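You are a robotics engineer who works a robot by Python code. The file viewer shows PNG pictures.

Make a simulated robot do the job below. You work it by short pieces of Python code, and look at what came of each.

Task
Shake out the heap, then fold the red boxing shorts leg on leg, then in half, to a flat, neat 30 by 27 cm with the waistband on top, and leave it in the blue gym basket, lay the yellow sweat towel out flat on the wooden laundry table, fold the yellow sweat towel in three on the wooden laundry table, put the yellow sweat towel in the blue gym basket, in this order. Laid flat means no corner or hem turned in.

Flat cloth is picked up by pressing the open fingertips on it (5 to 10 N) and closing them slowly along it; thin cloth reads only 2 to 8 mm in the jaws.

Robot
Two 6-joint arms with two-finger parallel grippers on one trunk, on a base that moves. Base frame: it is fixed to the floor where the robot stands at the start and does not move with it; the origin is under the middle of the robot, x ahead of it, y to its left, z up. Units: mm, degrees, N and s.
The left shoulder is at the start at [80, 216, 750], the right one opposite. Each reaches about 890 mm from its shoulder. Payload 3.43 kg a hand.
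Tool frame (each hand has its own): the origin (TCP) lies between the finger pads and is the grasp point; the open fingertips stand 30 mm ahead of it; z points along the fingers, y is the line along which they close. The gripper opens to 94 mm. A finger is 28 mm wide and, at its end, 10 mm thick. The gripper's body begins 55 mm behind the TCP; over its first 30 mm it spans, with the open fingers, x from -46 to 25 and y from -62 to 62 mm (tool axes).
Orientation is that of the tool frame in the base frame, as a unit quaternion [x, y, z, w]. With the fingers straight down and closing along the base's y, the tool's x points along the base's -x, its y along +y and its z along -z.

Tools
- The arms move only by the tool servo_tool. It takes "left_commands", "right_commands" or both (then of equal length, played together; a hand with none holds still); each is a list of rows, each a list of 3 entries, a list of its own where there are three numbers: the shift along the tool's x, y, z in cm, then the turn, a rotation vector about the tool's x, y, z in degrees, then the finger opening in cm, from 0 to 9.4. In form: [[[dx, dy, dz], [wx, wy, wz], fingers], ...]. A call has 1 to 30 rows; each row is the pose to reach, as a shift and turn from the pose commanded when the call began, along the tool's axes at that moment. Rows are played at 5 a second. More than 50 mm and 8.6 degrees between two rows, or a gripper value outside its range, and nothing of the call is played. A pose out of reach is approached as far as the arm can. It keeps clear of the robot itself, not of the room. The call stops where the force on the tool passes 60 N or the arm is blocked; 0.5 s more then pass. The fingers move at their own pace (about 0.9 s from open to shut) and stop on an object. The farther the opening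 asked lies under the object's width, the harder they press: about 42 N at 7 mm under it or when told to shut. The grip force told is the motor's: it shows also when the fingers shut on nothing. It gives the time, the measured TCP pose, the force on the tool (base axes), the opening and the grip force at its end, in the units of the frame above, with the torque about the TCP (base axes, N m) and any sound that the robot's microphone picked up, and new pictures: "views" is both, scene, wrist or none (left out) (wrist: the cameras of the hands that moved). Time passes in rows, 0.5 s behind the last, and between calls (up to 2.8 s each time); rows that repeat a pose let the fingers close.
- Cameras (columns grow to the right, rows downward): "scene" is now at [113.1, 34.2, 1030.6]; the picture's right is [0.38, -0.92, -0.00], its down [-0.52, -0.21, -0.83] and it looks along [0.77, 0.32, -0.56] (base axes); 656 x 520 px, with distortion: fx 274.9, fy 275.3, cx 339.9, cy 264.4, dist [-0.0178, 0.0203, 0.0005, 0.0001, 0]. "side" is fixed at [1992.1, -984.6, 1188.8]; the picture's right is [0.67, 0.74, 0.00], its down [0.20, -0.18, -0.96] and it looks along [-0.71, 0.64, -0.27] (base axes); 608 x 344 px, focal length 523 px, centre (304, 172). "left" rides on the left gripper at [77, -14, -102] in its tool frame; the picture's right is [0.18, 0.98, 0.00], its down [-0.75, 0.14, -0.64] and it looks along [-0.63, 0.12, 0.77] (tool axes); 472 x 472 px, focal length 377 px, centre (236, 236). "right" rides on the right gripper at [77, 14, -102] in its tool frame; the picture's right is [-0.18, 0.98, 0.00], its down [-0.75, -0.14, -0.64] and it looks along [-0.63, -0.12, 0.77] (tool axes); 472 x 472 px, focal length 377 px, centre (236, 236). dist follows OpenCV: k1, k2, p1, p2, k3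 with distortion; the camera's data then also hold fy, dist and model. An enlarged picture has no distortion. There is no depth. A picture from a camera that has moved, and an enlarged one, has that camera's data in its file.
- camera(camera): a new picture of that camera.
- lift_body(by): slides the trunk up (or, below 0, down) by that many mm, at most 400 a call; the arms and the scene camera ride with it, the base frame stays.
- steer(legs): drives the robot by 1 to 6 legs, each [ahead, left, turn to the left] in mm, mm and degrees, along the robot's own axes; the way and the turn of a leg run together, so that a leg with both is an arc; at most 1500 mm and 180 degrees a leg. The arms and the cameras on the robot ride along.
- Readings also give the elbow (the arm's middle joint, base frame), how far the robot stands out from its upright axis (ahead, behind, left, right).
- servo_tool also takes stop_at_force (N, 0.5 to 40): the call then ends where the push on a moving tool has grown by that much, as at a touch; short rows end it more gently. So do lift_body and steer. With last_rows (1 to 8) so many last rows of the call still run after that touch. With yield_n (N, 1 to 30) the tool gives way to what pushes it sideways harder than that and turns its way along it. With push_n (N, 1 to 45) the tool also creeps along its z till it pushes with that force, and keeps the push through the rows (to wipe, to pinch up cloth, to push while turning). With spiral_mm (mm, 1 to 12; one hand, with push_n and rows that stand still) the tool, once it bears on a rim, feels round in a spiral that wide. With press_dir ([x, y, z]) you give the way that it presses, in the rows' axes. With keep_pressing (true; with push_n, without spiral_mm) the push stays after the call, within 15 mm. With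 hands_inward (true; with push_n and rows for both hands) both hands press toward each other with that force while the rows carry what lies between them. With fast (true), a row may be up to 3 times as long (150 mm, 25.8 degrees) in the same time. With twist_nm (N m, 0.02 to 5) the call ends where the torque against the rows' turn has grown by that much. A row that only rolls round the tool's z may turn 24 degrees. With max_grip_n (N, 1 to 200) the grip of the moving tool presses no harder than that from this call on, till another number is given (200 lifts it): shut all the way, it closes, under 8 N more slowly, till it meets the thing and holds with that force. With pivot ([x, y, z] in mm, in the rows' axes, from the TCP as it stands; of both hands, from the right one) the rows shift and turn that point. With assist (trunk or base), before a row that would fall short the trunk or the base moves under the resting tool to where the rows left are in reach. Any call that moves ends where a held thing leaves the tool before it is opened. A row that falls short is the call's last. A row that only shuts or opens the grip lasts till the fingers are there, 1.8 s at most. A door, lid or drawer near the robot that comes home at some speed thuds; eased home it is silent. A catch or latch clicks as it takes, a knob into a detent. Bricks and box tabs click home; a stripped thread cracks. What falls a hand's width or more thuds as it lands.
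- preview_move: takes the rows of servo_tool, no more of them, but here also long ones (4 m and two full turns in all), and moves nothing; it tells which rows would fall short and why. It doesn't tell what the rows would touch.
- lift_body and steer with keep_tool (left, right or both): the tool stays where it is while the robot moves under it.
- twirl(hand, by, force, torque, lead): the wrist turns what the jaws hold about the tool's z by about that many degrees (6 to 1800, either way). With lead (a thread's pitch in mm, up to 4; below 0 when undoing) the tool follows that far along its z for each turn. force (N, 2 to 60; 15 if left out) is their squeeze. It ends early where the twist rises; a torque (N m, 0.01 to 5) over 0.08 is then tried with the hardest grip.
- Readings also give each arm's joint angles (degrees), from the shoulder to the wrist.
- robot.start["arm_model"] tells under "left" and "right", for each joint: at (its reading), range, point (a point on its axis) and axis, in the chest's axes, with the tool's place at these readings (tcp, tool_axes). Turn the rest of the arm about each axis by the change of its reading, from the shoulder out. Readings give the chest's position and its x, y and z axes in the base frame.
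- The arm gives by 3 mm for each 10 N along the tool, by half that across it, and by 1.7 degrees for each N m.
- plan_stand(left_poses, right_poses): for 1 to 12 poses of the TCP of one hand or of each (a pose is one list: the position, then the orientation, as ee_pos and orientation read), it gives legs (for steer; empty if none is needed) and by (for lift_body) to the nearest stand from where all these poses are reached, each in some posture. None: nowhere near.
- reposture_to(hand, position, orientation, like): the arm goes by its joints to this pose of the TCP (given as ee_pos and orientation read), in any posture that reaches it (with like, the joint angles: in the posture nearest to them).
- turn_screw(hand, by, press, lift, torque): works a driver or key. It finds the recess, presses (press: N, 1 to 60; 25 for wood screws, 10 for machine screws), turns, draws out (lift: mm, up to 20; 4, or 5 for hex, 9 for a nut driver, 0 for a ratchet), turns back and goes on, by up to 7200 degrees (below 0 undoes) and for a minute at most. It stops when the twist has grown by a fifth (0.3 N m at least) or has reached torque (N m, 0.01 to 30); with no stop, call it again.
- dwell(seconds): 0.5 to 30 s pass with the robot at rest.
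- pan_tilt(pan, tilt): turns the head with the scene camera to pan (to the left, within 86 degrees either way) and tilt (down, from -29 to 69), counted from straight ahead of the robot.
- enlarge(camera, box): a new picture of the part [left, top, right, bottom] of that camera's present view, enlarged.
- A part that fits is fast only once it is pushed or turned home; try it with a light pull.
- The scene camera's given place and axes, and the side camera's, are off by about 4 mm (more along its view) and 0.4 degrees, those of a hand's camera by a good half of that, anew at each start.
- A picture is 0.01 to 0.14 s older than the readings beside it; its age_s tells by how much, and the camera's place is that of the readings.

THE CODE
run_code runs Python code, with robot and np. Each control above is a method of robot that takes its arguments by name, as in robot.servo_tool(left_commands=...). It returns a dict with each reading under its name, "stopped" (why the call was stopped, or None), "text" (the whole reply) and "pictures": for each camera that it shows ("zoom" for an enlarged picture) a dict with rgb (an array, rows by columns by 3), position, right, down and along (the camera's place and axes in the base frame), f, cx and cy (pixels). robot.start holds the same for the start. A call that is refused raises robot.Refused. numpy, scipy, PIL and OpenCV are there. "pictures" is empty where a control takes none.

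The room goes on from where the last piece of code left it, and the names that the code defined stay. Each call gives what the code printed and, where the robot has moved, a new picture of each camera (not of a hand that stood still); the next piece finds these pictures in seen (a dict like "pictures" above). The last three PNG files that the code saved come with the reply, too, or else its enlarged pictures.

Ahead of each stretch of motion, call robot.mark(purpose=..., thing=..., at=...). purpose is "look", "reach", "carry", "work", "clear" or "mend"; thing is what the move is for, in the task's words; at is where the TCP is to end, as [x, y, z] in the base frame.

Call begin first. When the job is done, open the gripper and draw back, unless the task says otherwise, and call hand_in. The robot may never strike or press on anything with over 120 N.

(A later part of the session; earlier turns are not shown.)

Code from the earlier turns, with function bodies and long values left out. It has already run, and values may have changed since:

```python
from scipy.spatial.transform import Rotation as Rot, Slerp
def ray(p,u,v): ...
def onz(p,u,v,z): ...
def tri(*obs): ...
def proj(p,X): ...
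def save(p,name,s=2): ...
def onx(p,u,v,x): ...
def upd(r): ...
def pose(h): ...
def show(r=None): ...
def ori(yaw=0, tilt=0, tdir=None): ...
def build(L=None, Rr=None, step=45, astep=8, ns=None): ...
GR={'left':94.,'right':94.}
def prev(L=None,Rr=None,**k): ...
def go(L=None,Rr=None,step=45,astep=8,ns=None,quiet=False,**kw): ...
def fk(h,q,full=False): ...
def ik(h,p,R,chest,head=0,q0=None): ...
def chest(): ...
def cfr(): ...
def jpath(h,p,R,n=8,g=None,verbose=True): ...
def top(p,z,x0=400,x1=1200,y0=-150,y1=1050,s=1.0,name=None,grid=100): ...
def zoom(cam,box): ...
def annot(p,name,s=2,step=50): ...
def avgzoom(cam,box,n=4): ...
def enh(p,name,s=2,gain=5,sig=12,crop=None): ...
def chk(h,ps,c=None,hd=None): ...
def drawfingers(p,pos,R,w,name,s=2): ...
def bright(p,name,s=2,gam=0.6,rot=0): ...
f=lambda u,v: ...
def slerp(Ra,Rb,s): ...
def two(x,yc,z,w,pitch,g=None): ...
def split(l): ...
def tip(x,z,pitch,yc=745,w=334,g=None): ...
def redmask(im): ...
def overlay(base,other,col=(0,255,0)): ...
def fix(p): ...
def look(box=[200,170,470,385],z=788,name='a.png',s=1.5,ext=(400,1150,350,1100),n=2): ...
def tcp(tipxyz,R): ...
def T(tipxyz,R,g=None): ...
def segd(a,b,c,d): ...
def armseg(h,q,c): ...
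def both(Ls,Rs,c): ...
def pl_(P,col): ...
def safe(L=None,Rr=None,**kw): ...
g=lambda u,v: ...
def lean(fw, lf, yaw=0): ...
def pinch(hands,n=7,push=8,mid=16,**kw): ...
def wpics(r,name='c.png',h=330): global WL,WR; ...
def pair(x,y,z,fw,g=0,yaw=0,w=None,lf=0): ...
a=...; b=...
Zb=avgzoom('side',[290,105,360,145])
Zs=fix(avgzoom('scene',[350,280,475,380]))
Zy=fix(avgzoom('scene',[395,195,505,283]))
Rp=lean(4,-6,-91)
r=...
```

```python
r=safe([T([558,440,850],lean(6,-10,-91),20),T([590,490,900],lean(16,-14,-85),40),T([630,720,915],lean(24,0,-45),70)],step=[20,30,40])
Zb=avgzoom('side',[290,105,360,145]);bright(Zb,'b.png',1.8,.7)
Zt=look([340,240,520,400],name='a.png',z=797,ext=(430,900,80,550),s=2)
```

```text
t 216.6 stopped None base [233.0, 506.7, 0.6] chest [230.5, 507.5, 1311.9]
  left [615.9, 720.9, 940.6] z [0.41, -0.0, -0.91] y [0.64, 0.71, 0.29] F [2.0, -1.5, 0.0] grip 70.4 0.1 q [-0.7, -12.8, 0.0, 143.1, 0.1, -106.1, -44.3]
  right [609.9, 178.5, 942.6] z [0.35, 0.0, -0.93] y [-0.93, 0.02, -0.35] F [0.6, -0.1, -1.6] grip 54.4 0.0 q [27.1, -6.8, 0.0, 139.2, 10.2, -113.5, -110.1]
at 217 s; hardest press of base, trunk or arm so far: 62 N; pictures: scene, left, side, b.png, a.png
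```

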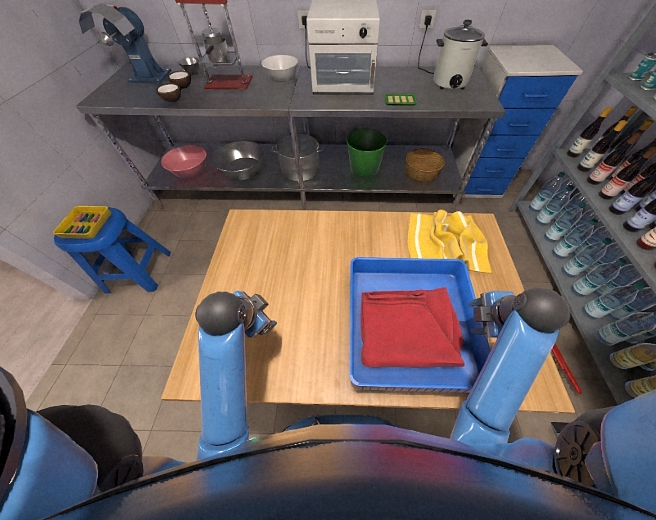

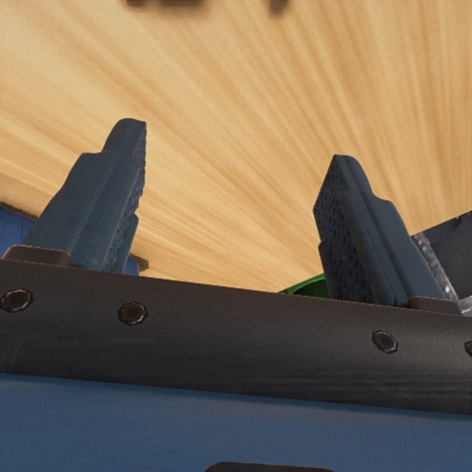

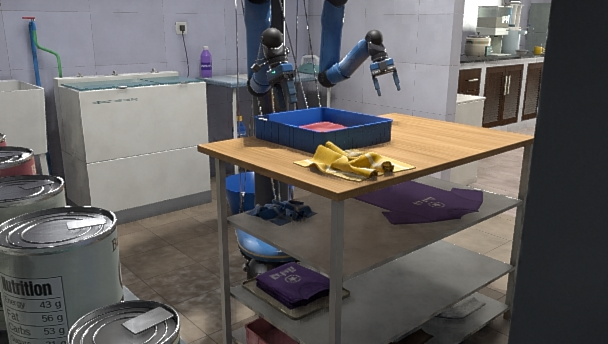

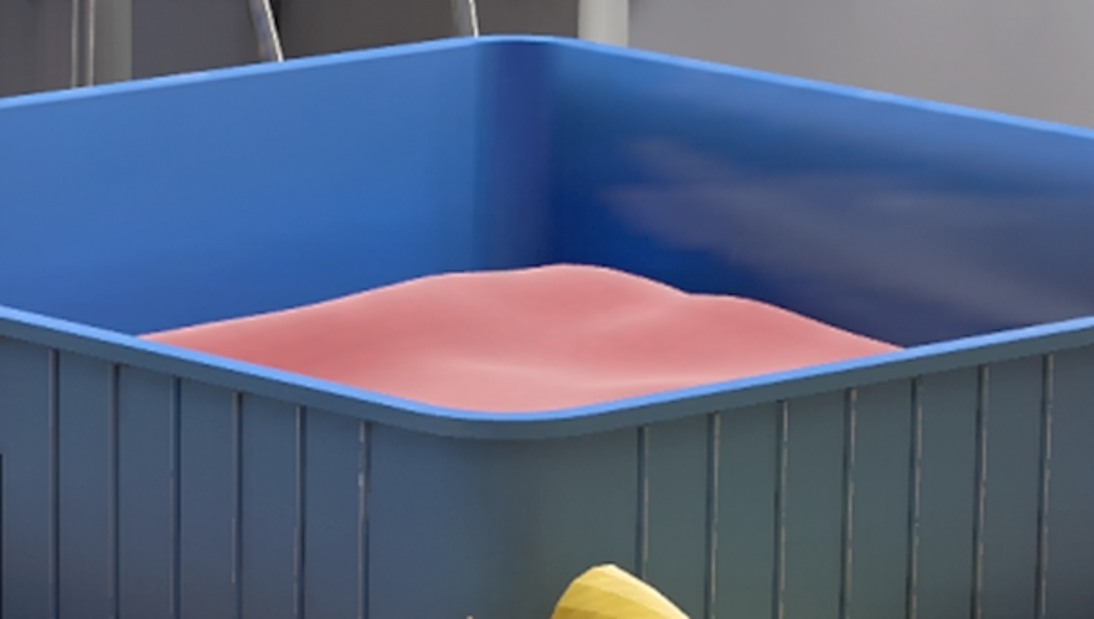

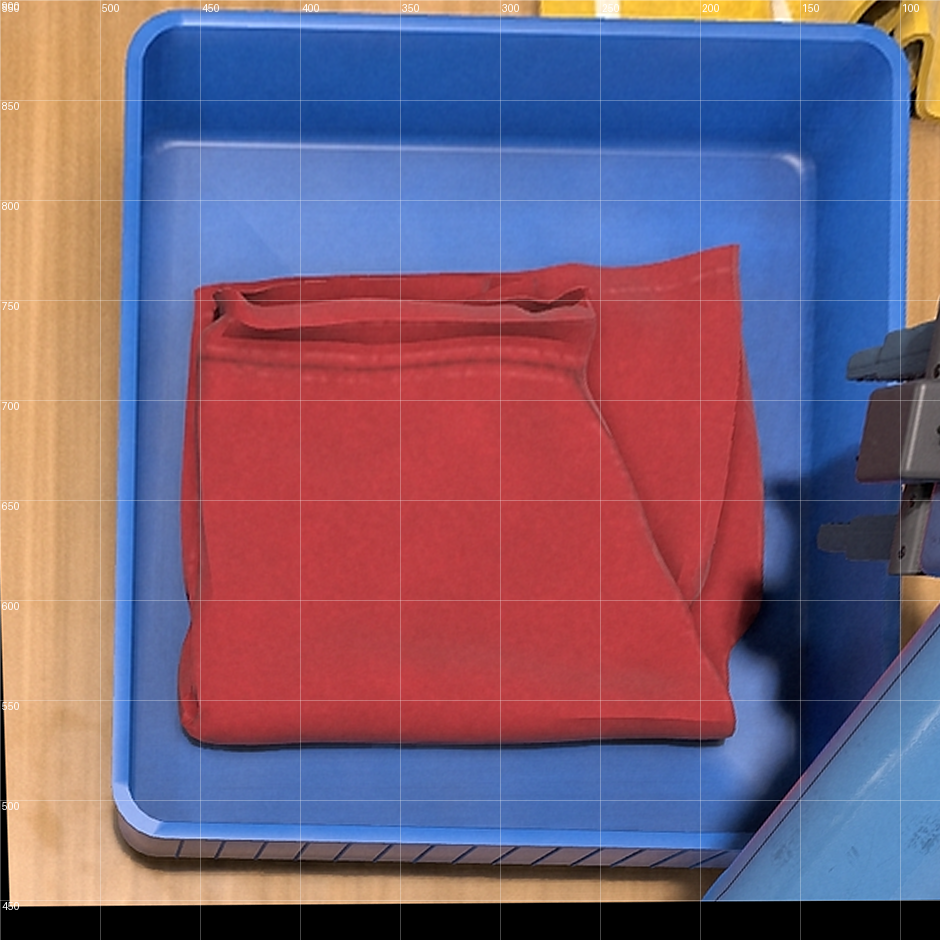

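```python
Rg=lean(12,0,-3);g=np.array([864,30,786.])
Rw=[T([750,90,925],lean(20,0,45),46),T([850,36,880],lean(13,0,5),42),T(g+[0,0,45],Rg,42)]
chk('right',Rw+[T(g,Rg)])
robot.mark(purpose='reach',thing='yellow sweat towel',at=[858,30,815])
r=safe(None,Rw,step=35,views='wrist')
WR=r['pictures']['right'];drawfingers(WR,*T(g,Rg)[:2],42,'a.png')
```

```text
right [739.7  90.  953.2] q [  30.2   16.7    0.   112.1   10.4 -110.9  -69.3] err 0.0
right [843.3  36.  909.2] q [ 28.5  34.8   0.   75.1   6.1 -98.3 -31.4] err 0.0
right [857.8  30.  860.3] q [ 28.2  37.    0.   62.5   5.5 -88.8 -24.2] err 0.0
right [857.8  30.  815.3] q [ 28.2  37.2   0.   54.    5.6 -80.6 -25. ] err 0.0
t 220.0 stopped None base [233.0, 506.7, 0.6] chest [230.7, 507.5, 1311.9]
  left [616.1, 720.6, 940.4] z [0.41, -0.0, -0.91] y [0.64, 0.71, 0.29] F [1.1, -0.4, 0.6] grip 70.4 0.1 q [-0.8, -12.7, 0.0, 143.0, 0.0, -106.0, -44.3]
  right [857.1, 28.8, 860.6] z [0.21, 0.0, -0.98] y [0.05, 1.0, 0.01] F [-0.5, -0.3, -0.7] grip 41.2 0.0 q [27.9, 37.2, 0.0, 62.3, 5.6, -88.8, -24.1]
at 220 s; hardest press of base, trunk or arm so far: 62 N; pictures: scene, right, side, a.png
```

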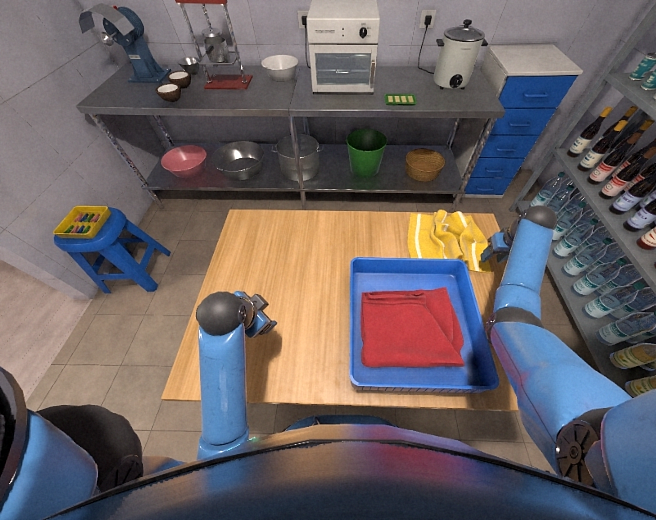

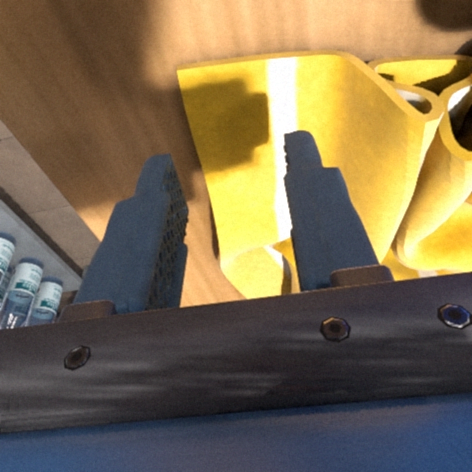

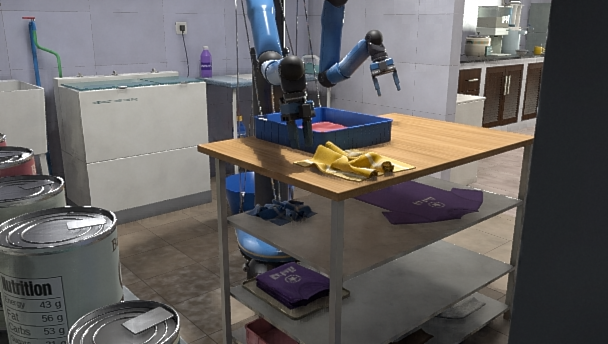

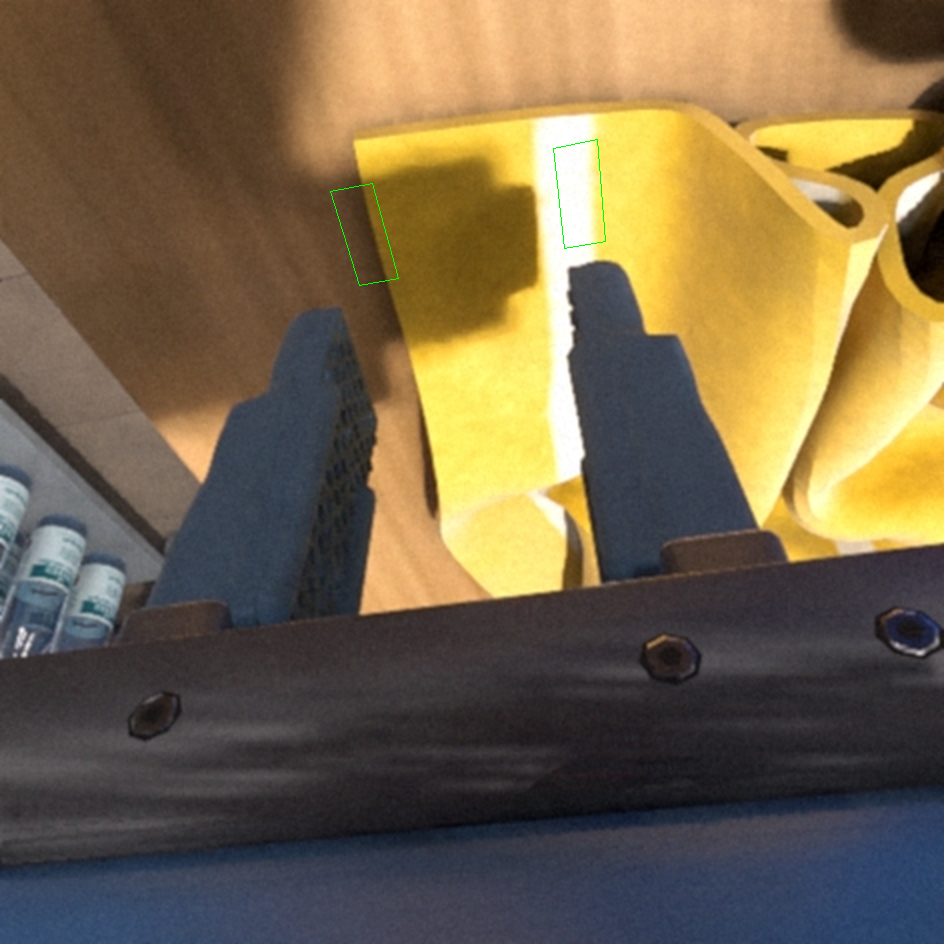

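```python
g=np.array([864,25,786.])
r=safe(None,[T(g+[0,0,12],Rg,42),T(g+[0,0,-5],Rg,42)],step=[16,9],stop_at_force=6)
r=pinch(('right',),n=5,mid=18,push=7,views='wrist')
if r['stopped']:
    GR['right']=r['right_grip_width'];r=go(None,[(None,None,0),(None,None,0)],ns=[1,2],push_n=7,views='wrist')
bright(r['pictures']['right'],'a.png',1.5,1)
assert r['right_grip_width']>2.5
robot.mark(purpose='carry',thing='yellow sweat towel',at=[950,400,1400])
Rw=[T([875,35,850],lean(16,0,0),0),T([930,110,1000],lean(32,0,20),0),T([965,230,1150],lean(50,0,50),0),T([975,340,1300],lean(68,0,75),0),T([970,400,1420],lean(80,0,90),0)]
chk('right',Rw)
r=safe(None,Rw,step=[22,35,40,40,35],views='wrist')
Zs=fix(zoom('scene',[300,20,480,260]));bright(Zs,'b.png',1.6,1)
Zb=zoom('side',[350,0,560,170]);bright(Zb,'c.png',1.8,.8)
```

```text
t 222.4 stopped None base [232.9, 506.7, 0.6] chest [229.3, 508.4, 1312.1]
  left [615.2, 721.2, 940.7] z [0.41, -0.01, -0.91] y [0.64, 0.71, 0.29] F [0.8, -0.9, 0.0] grip 70.4 0.1 q [-0.8, -12.8, 0.0, 143.0, 0.0, -106.0, -44.3]
  right [857.9, 25.5, 814.3] z [0.21, 0.0, -0.98] y [0.05, 1.0, 0.01] F [0.6, -2.5, 4.0] grip 41.2 0.1 q [28.3, 38.2, 0.0, 51.9, 5.9, -79.5, -25.5]
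t 229.7 stopped None base [232.9, 506.7, 0.6] chest [229.4, 508.8, 1312.0]
  left [615.2, 721.5, 940.6] z [0.41, -0.0, -0.91] y [0.64, 0.71, 0.29] F [0.9, -0.6, 0.1] grip 70.4 0.0 q [-0.8, -12.7, 0.0, 143.0, 0.0, -106.0, -44.3]
  right [858.5, 26.2, 814.7] z [0.21, -0.0, -0.98] y [0.06, 1.0, 0.01] F [0.3, 1.3, 7.5] grip 6.4 30.7 q [28.1, 38.1, 0.0, 52.2, 5.6, -79.5, -25.1]
right [866.7  35.  878.8] q [ 28.   36.2   0.   66.5   7.3 -88.5 -26.7] err 0.0
right [ 914.1  110.  1025.4] q [ 21.   36.9   0.   88.6  10.7 -95.1 -36.6] err 0.0
right [ 942.   230.  1169.3] q [  8.3  40.9   0.  104.1   5.9 -95.2 -54.4] err 0.0
right [ 947.2  340.  1311.2] q [ -5.3  49.5   0.  109.5  -5.5 -91.1 -72.9] err 0.0
right [ 940.5  400.  1425.2] q [-13.4  59.5   0.  107.2 -13.8 -87.1 -86.8] err 0.0
t 235.4 stopped None base [233.0, 506.7, 0.6] chest [230.9, 507.4, 1311.9]
  left [616.3, 720.6, 940.4] z [0.41, -0.0, -0.91] y [0.64, 0.71, 0.29] F [1.5, -0.6, 0.2] grip 70.4 0.1 q [-0.8, -12.7, 0.0, 143.0, 0.0, -106.0, -44.3]
  right [940.7, 398.4, 1420.5] z [0.98, 0.01, -0.17] y [-0.17, 0.0, -0.98] F [1.2, -2.2, -1.0] grip 4.4 41.6 q [-13.5, 58.9, 0.0, 107.6, -13.3, -86.9, -86.7]
at 236 s; hardest press of base, trunk or arm so far: 62 N; pictures: scene, right, side, a.png, b.png, c.png
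```

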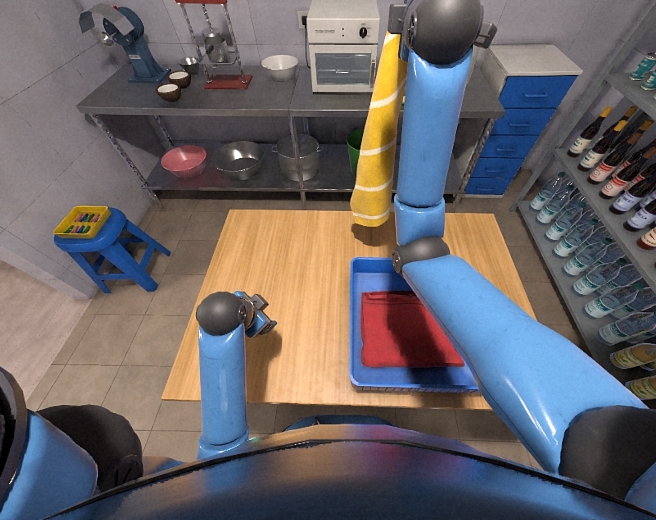

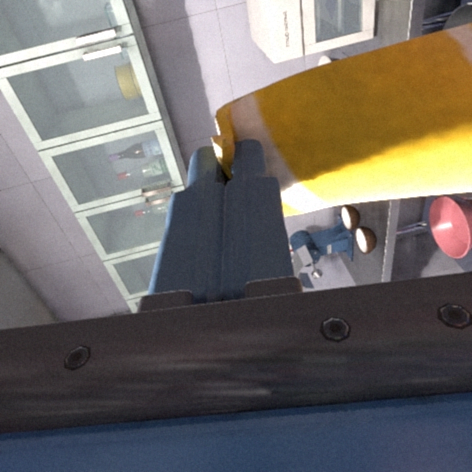

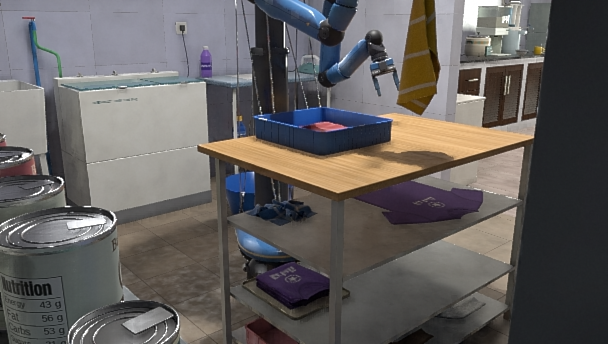

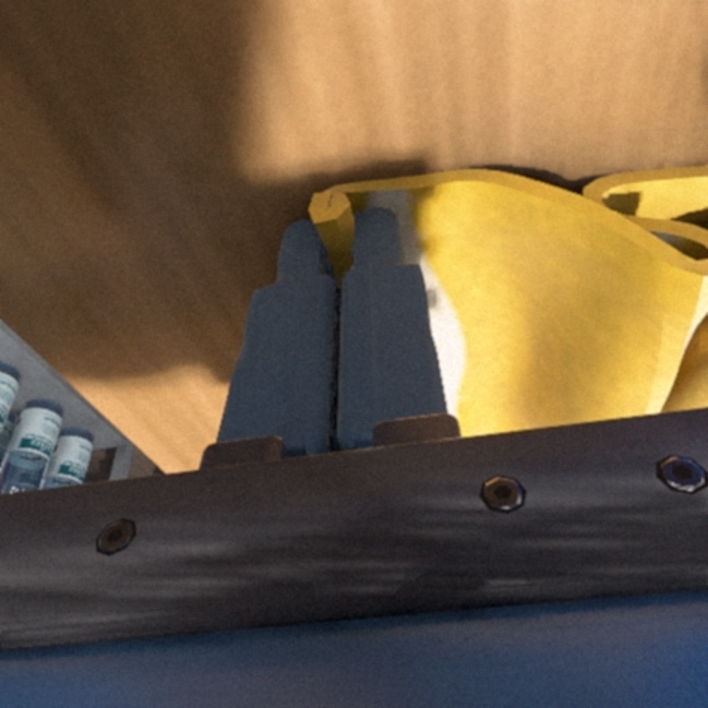

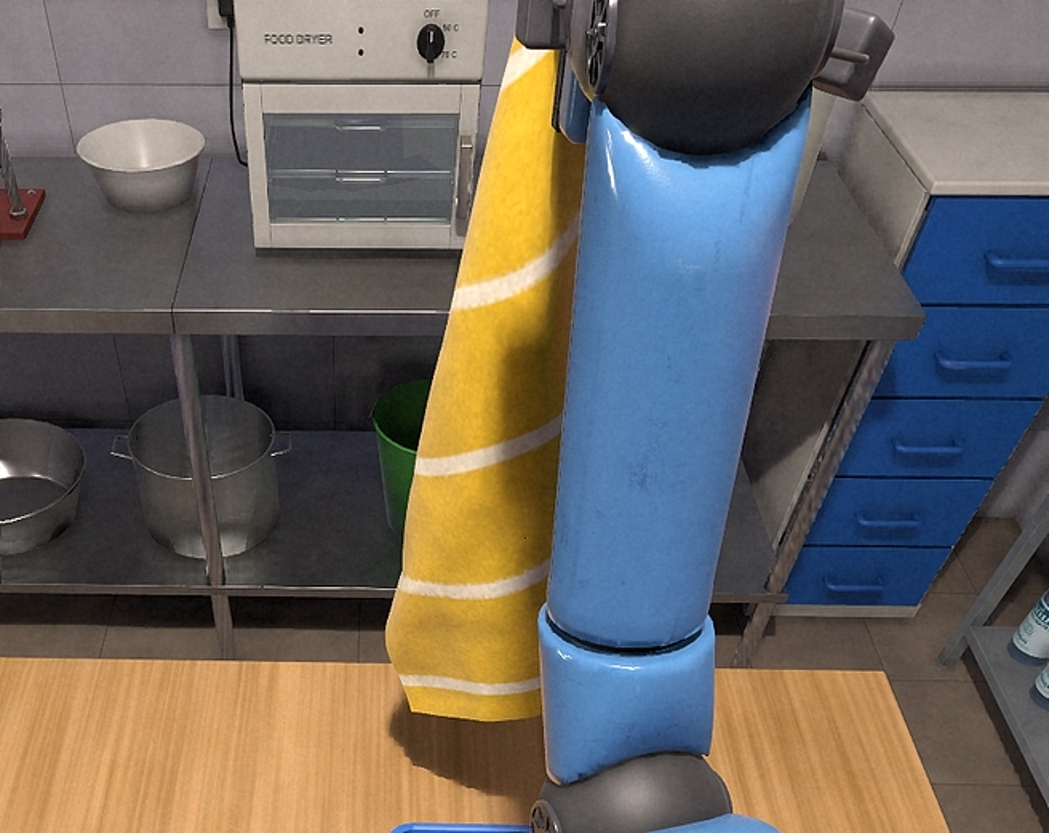

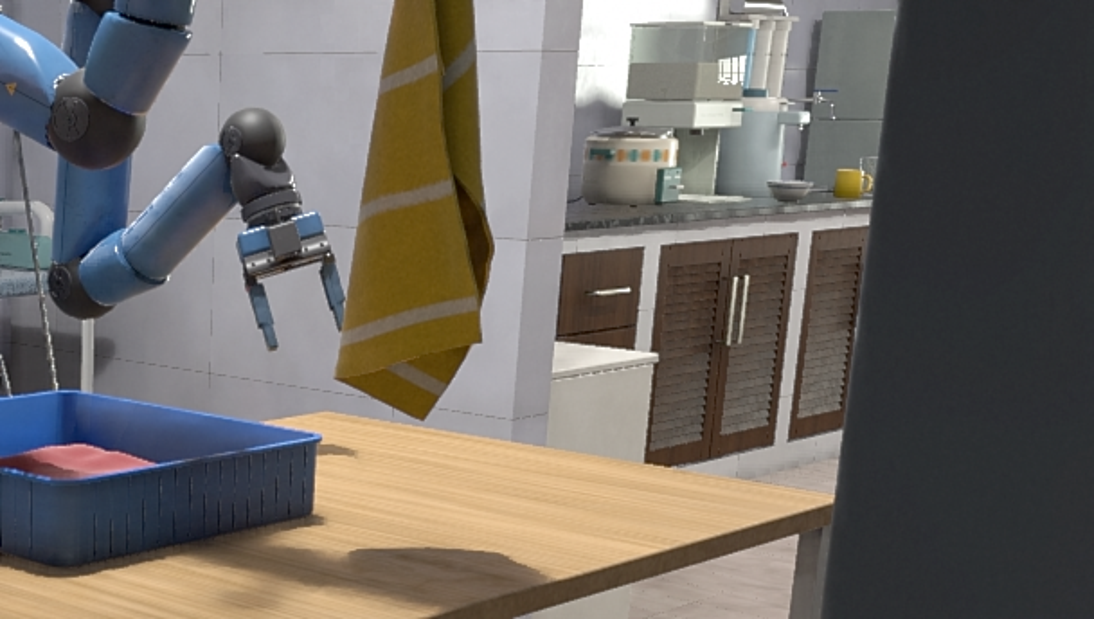

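```python
robot.mark(purpose='carry',thing='yellow sweat towel',at=[830,610,1400])
r=upd(robot.steer(legs=[[-30,220,-0.6]]));show();assert not r['stopped']
r=upd(robot.lift_body(by=70));assert not r['stopped']
Rn=ori(0,62)*Rot.from_euler('z',-168,degrees=True)
Rm=ori(0,72)*Rot.from_euler('z',-130,degrees=True)
print(Rn.as_matrix().round(2).tolist(),pose('right')[1].as_matrix().round(2).tolist())
Rw=[T([900,615,1440],Rm,0),T([850,610,1385],Rn,0)]
chk('right',Rw)
r=safe(None,Rw,step=25,views='wrist')
Zs=fix(zoom('scene',[280,50,460,290]));bright(Zs,'b.png',1.6,1)
Zb=zoom('side',[350,0,560,170]);bright(Zb,'c.png',1.8,.8)
```

```text
t 238.5 stopped None base [199.5, 728.4, -0.2] chest [200.6, 728.2, 1311.9]
  left [587.6, 938.4, 940.4] z [0.41, -0.01, -0.91] y [0.65, 0.71, 0.29] F [0.7, -2.8, 0.5] grip 70.4 0.1 q [-0.8, -12.7, 0.0, 143.0, 0.0, -106.0, -44.3]
  right [909.8, 614.0, 1420.9] z [0.98, -0.01, -0.18] y [-0.18, 0.0, -0.98] F [1.2, -1.1, -2.9] grip 4.4 42.1 q [-13.8, 59.1, 0.0, 107.4, -13.9, -87.0, -86.7]
[[0.46, -0.1, 0.88], [-0.21, -0.98, 0.0], [0.86, -0.18, -0.47]] [[-0.01, -0.18, 0.98], [-1.0, 0.0, -0.01], [-0.0, -0.98, -0.18]]
right [ 871.5  615.  1449.3] q [ -14.8   55.3    0.   114.8  -14.   -98.4 -127.5] err 0.0
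right [ 823.5  610.  1399.1] q [ -15.4   51.1    0.   122.8  -14.4 -112.1 -166.3] err 0.0
t 242.7 stopped None base [199.5, 728.2, -0.2] chest [200.6, 727.9, 1381.6]
  left [587.6, 938.0, 1010.2] z [0.41, -0.01, -0.91] y [0.65, 0.71, 0.29] F [0.7, -1.2, 0.1] grip 70.4 0.0 q [-0.8, -12.7, 0.0, 143.1, 0.0, -106.1, -44.2]
  right [823.4, 610.5, 1399.9] z [0.88, 0.0, -0.47] y [-0.1, -0.98, -0.18] F [1.5, -1.8, -1.6] grip 4.0 42.1 q [-15.4, 51.5, 0.0, 122.7, -14.5, -112.5, -166.3]
at 243 s; hardest press of base, trunk or arm so far: 62 N; pictures: scene, right, left, side, b.png, c.png
```

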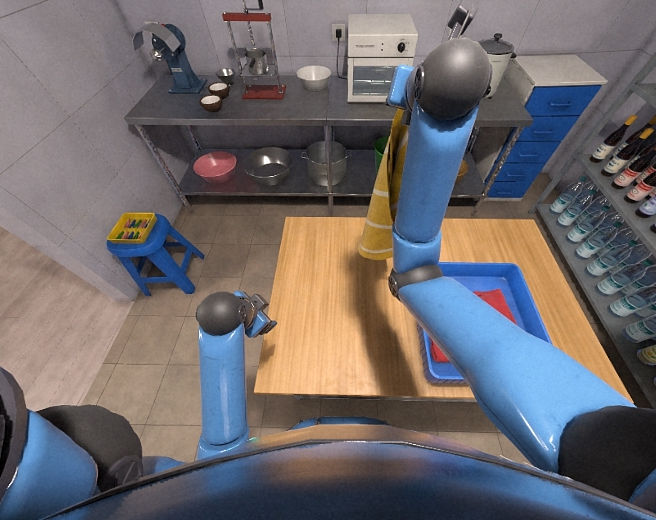

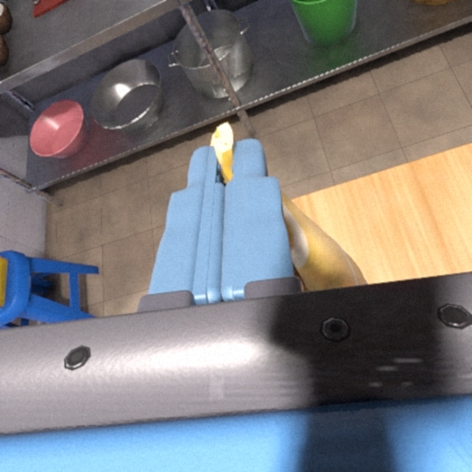

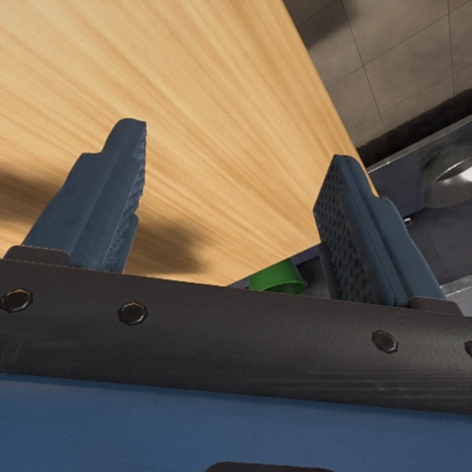

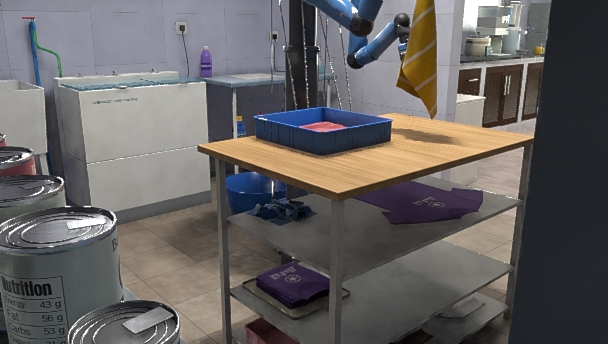

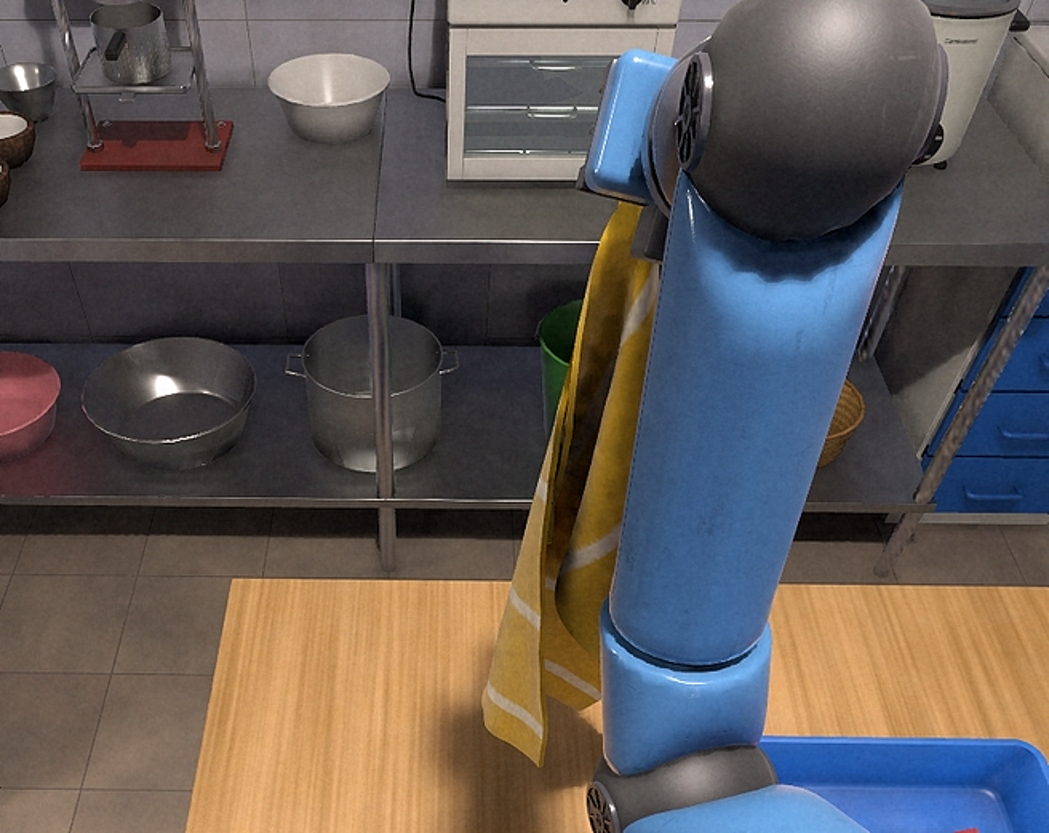

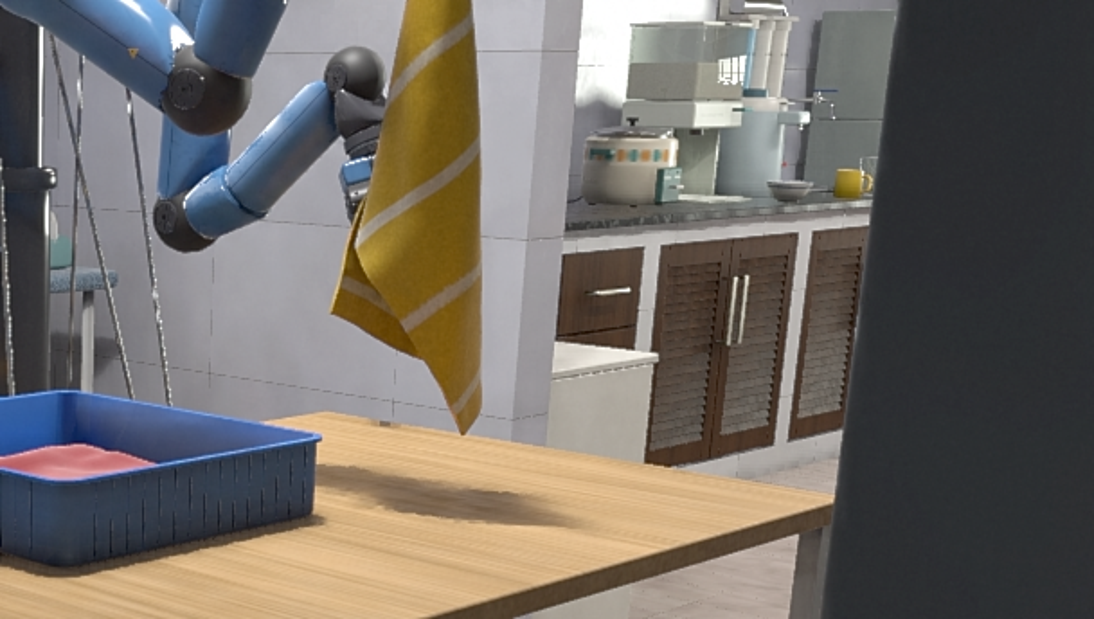

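```python
Zs1=fix(avgzoom('scene',[335,175,445,263]));bright(Zs1,'a.png',2,.7)
Zs2=fix(avgzoom('scene',[335,105,445,193]));bright(Zs2,'b.png',2,.7)
Zb=avgzoom('side',[370,0,480,125]);bright(Zb,'c.png',2,.7)
```

```text
at 248 s; hardest press of base, trunk or arm so far: 62 N; pictures: a.png, b.png, c.png
```

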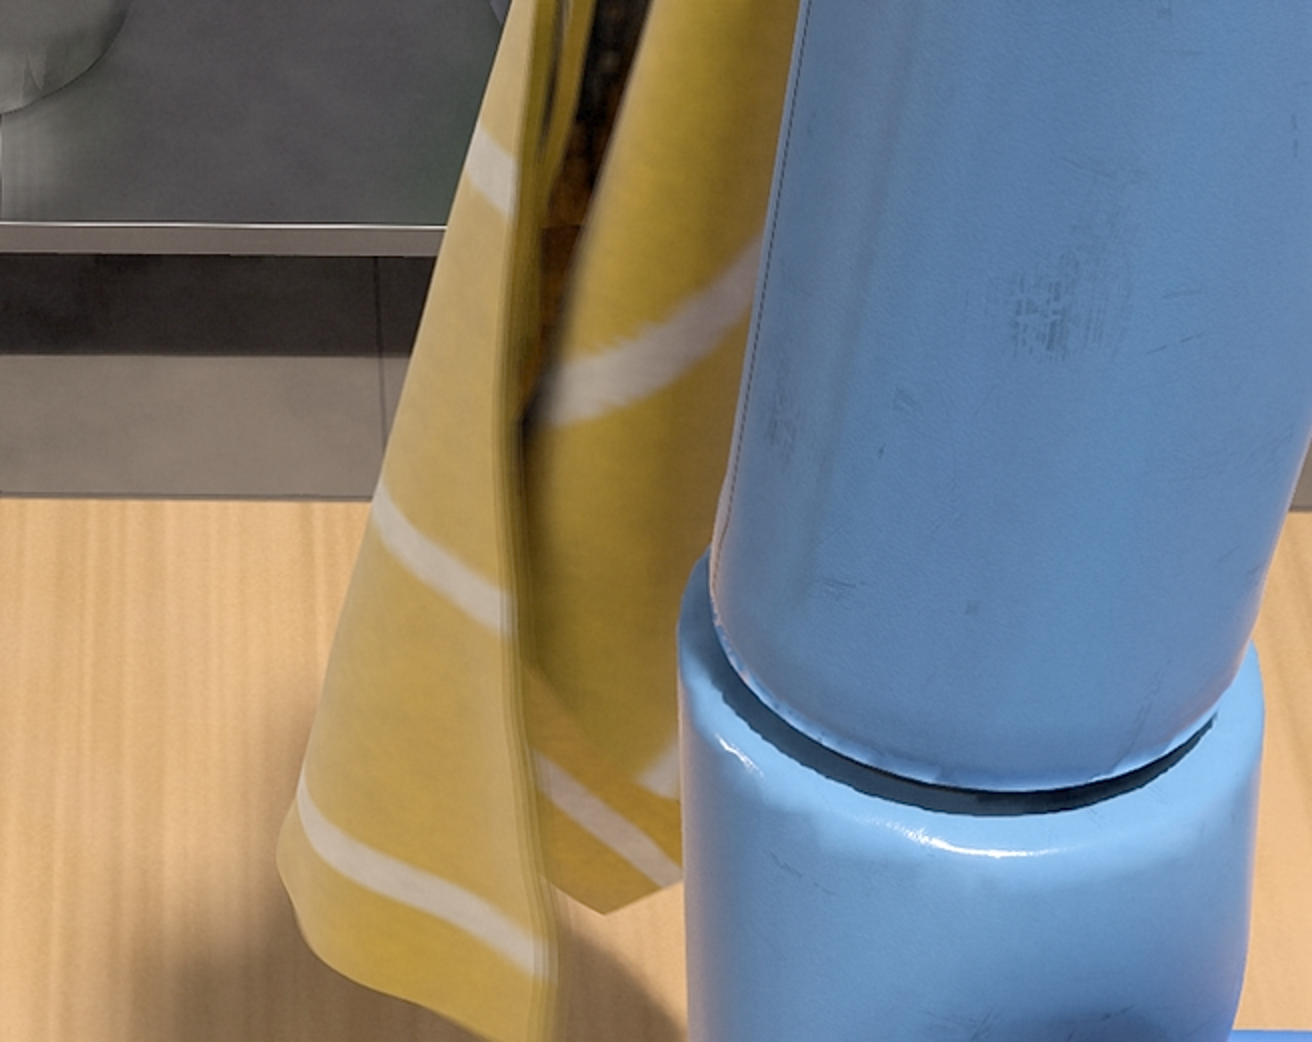

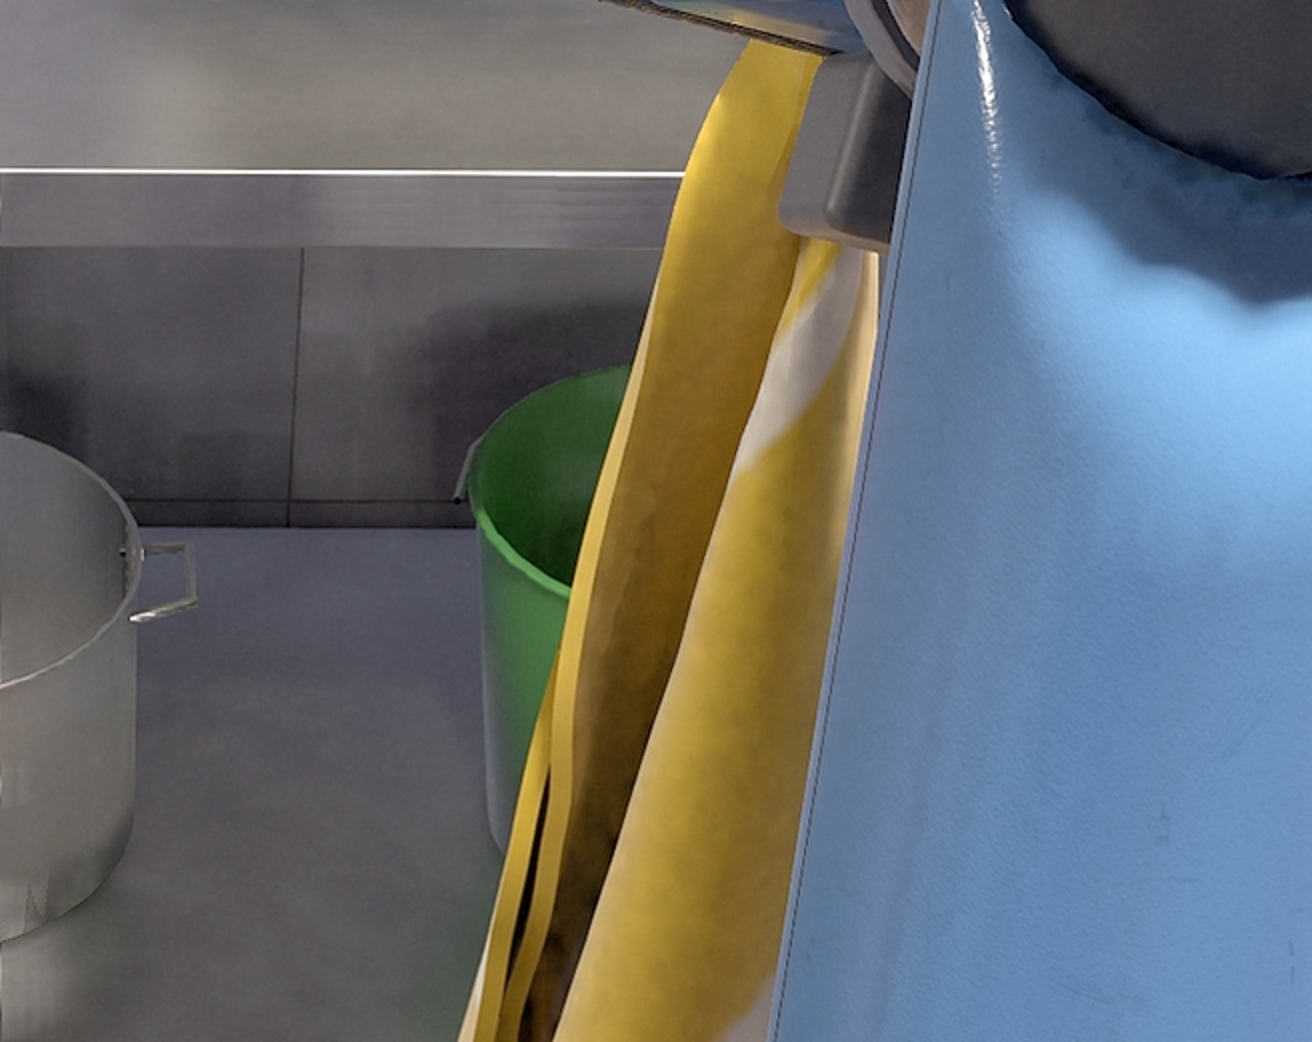

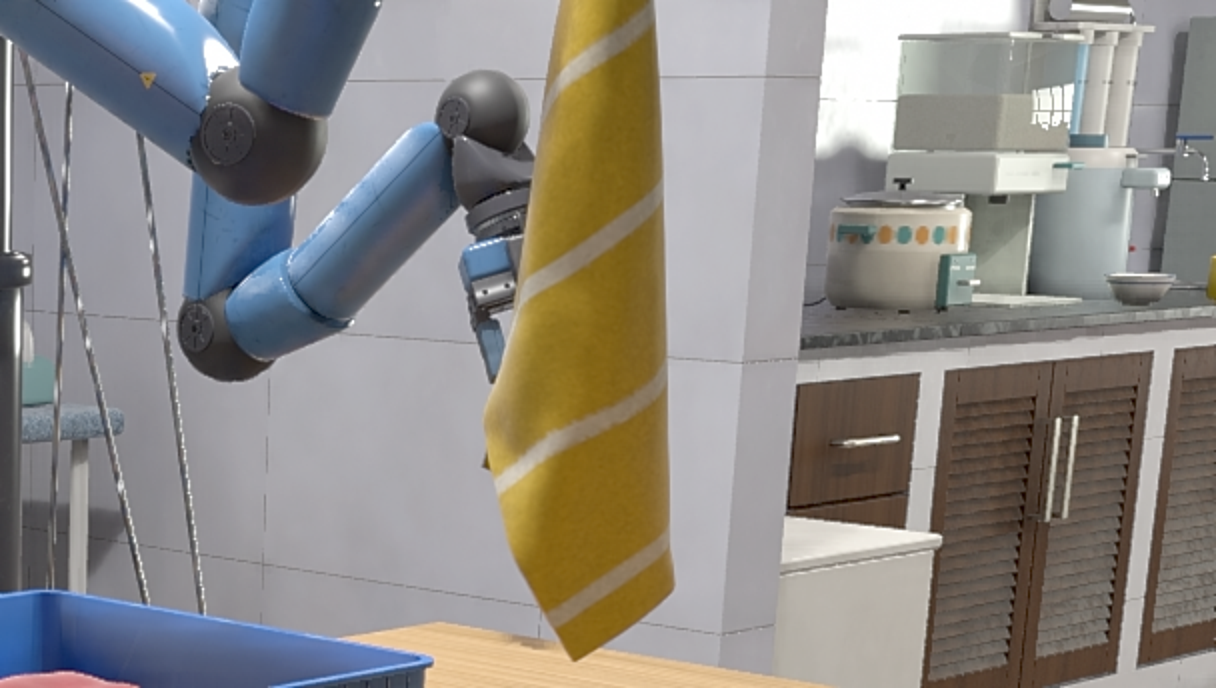

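```python
Rn=ori(0,20)*Rot.from_euler('z',-168,degrees=True)
Rm=ori(0,42)*Rot.from_euler('z',-168,degrees=True)
Rw=[T([905,605,1372],Rm,0),T([955,600,1362],Rn,0)]
chk('right',Rw)
robot.mark(purpose='work',thing='yellow sweat towel',at=[945,600,1390])
r=safe(None,Rw,step=20,astep=5,views='wrist')
Zs=fix(zoom('scene',[290,70,450,270]));bright(Zs,'b.png',2,.8)
Zb=zoom('side',[390,0,560,140]);bright(Zb,'c.png',1.8,.8)
```

```text
right [ 884.9  605.  1394.3] q [ -11.6   62.9    0.    96.3   -8.9 -115.  -163.6] err 22.0
right [ 944.7  600.  1390.2] q [  -8.6   84.7    0.    50.2   -3.2 -115.  -161.4] err 14.3
Traceback (most recent call last):
  File "code72", line 7, in <module>
    r=safe(None,Rw,step=20,astep=5,views='wrist')
  File "code38", line 10, in safe
    if not t.startswith('every'): raise RuntimeError(t)
                                  ^^^^^^^^^^^^^^^^^^^^^
RuntimeError: right hand would fall short: row 2, 3, 4, 5, 6, 7, 8, 9 (row 2: joint 5 at its end (1 is at the shoulder); short by 6.0 mm and 3.0 degrees; the last pose is in reach with the trunk moved by 100.0 mm; with assist the robot looks for a place from which the rows are in reach)
at 248 s; hardest press of base, trunk or arm so far: 62 N; pictures: scene, side
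```

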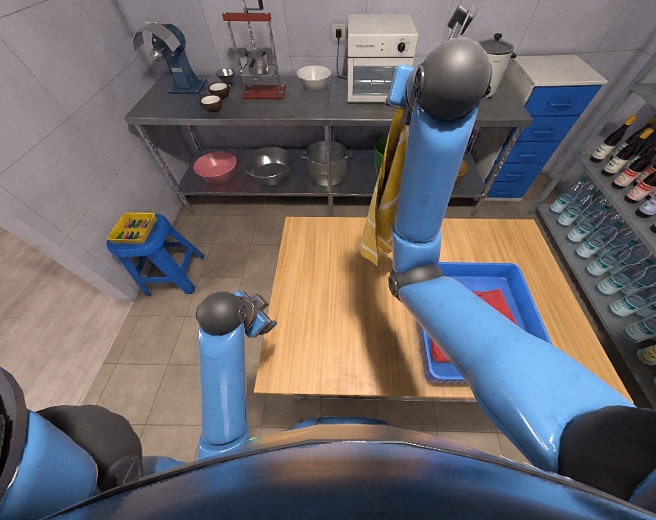

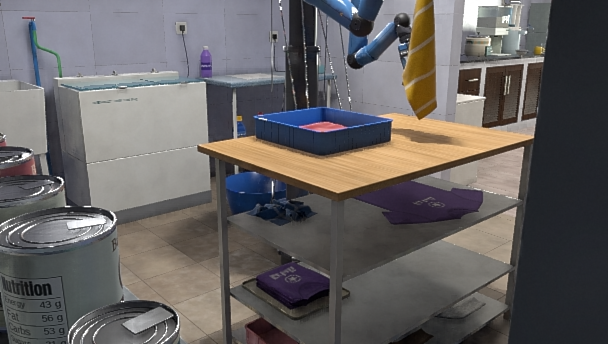

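```python
Rn=ori(0,22)*Rot.from_euler('z',-168,degrees=True)
Rw=jpath('right',*T([960,600,1322],Rn)[:2],9,g=0)
print([e[0].round().tolist() for e in Rw])
r=safe(None,Rw,step=25,astep=6,views='wrist')
Zs=fix(zoom('scene',[290,70,450,270]));bright(Zs,'b.png',2,.8)
Zb=zoom('side',[390,0,560,140]);bright(Zb,'c.png',1.8,.8)
```

```text
right q1 [  -8.7   76.2    0.    60.9   -3.5 -115.  -161.7] err 6.5
[[847.0, 613.0, 1396.0], [869.0, 615.0, 1391.0], [889.0, 616.0, 1386.0], [906.0, 615.0, 1380.0], [921.0, 614.0, 1374.0], [933.0, 612.0, 1368.0], [943.0, 609.0, 1362.0], [950.0, 605.0, 1355.0], [949.0, 600.0, 1350.0]]
Traceback (most recent call last):
  File "code73", line 5, in <module>
    r=safe(None,Rw,step=25,astep=6,views='wrist')
  File "code38", line 10, in safe
    if not t.startswith('every'): raise RuntimeError(t)
                                  ^^^^^^^^^^^^^^^^^^^^^
RuntimeError: right hand would fall short: row 9 (row 9: joint 5 at its end (1 is at the shoulder); short by 5.0 mm and 2.0 degrees; the last pose is in reach with the trunk moved by 50.0 mm; with assist the robot looks for a place from which the rows are in reach)
at 251 s; hardest press of base, trunk or arm so far: 62 N; pictures: scene, side
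```

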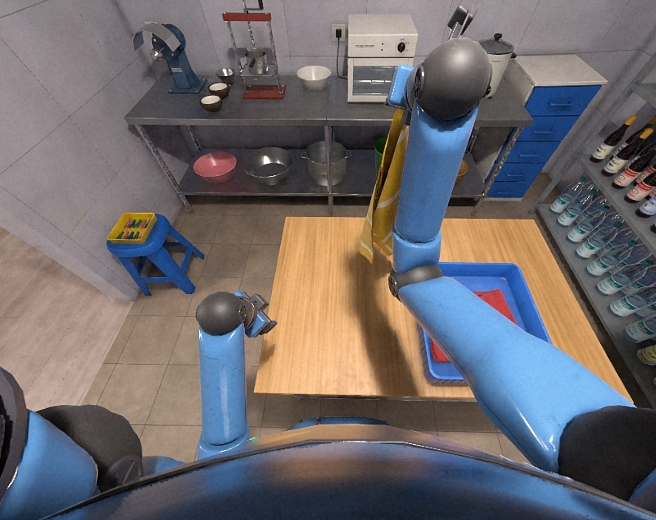

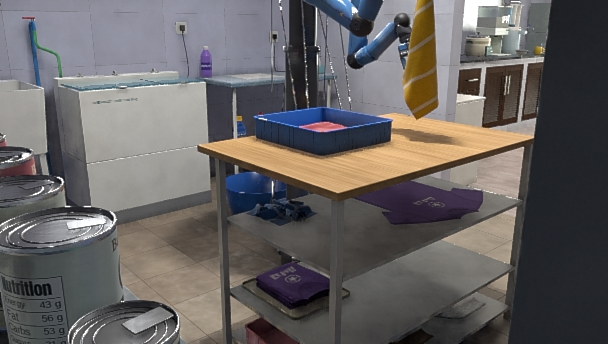

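```python
Rw=jpath('right',*T([982,600,1320],Rn)[:2],9,g=0)
r=safe(None,Rw,step=28,astep=6,views='wrist')
Zs=fix(zoom('scene',[290,70,450,270]));bright(Zs,'b.png',2,.8)
Zb=zoom('side',[390,0,560,140]);bright(Zb,'c.png',1.8,.8)
```

```text
right q1 [  -8.4   78.9    0.    54.    -3.3 -111.1 -161.6] err 0.0
t 252.9 stopped None base [199.5, 728.2, -0.2] chest [200.8, 727.7, 1381.6]
  left [587.7, 937.8, 1010.1] z [0.41, -0.01, -0.91] y [0.65, 0.71, 0.29] F [1.2, -1.8, -0.6] grip 70.4 0.1 q [-0.8, -12.7, 0.0, 143.1, 0.0, -106.1, -44.2]
  right [970.7, 599.5, 1347.8] z [0.38, -0.0, -0.92] y [-0.19, -0.98, -0.08] F [1.2, -1.8, -0.8] grip 4.0 41.8 q [-8.4, 78.7, 0.0, 54.7, -3.5, -111.2, -161.8]
at 254 s; hardest press of base, trunk or arm so far: 62 N; pictures: scene, right, side, b.png, c.png
```

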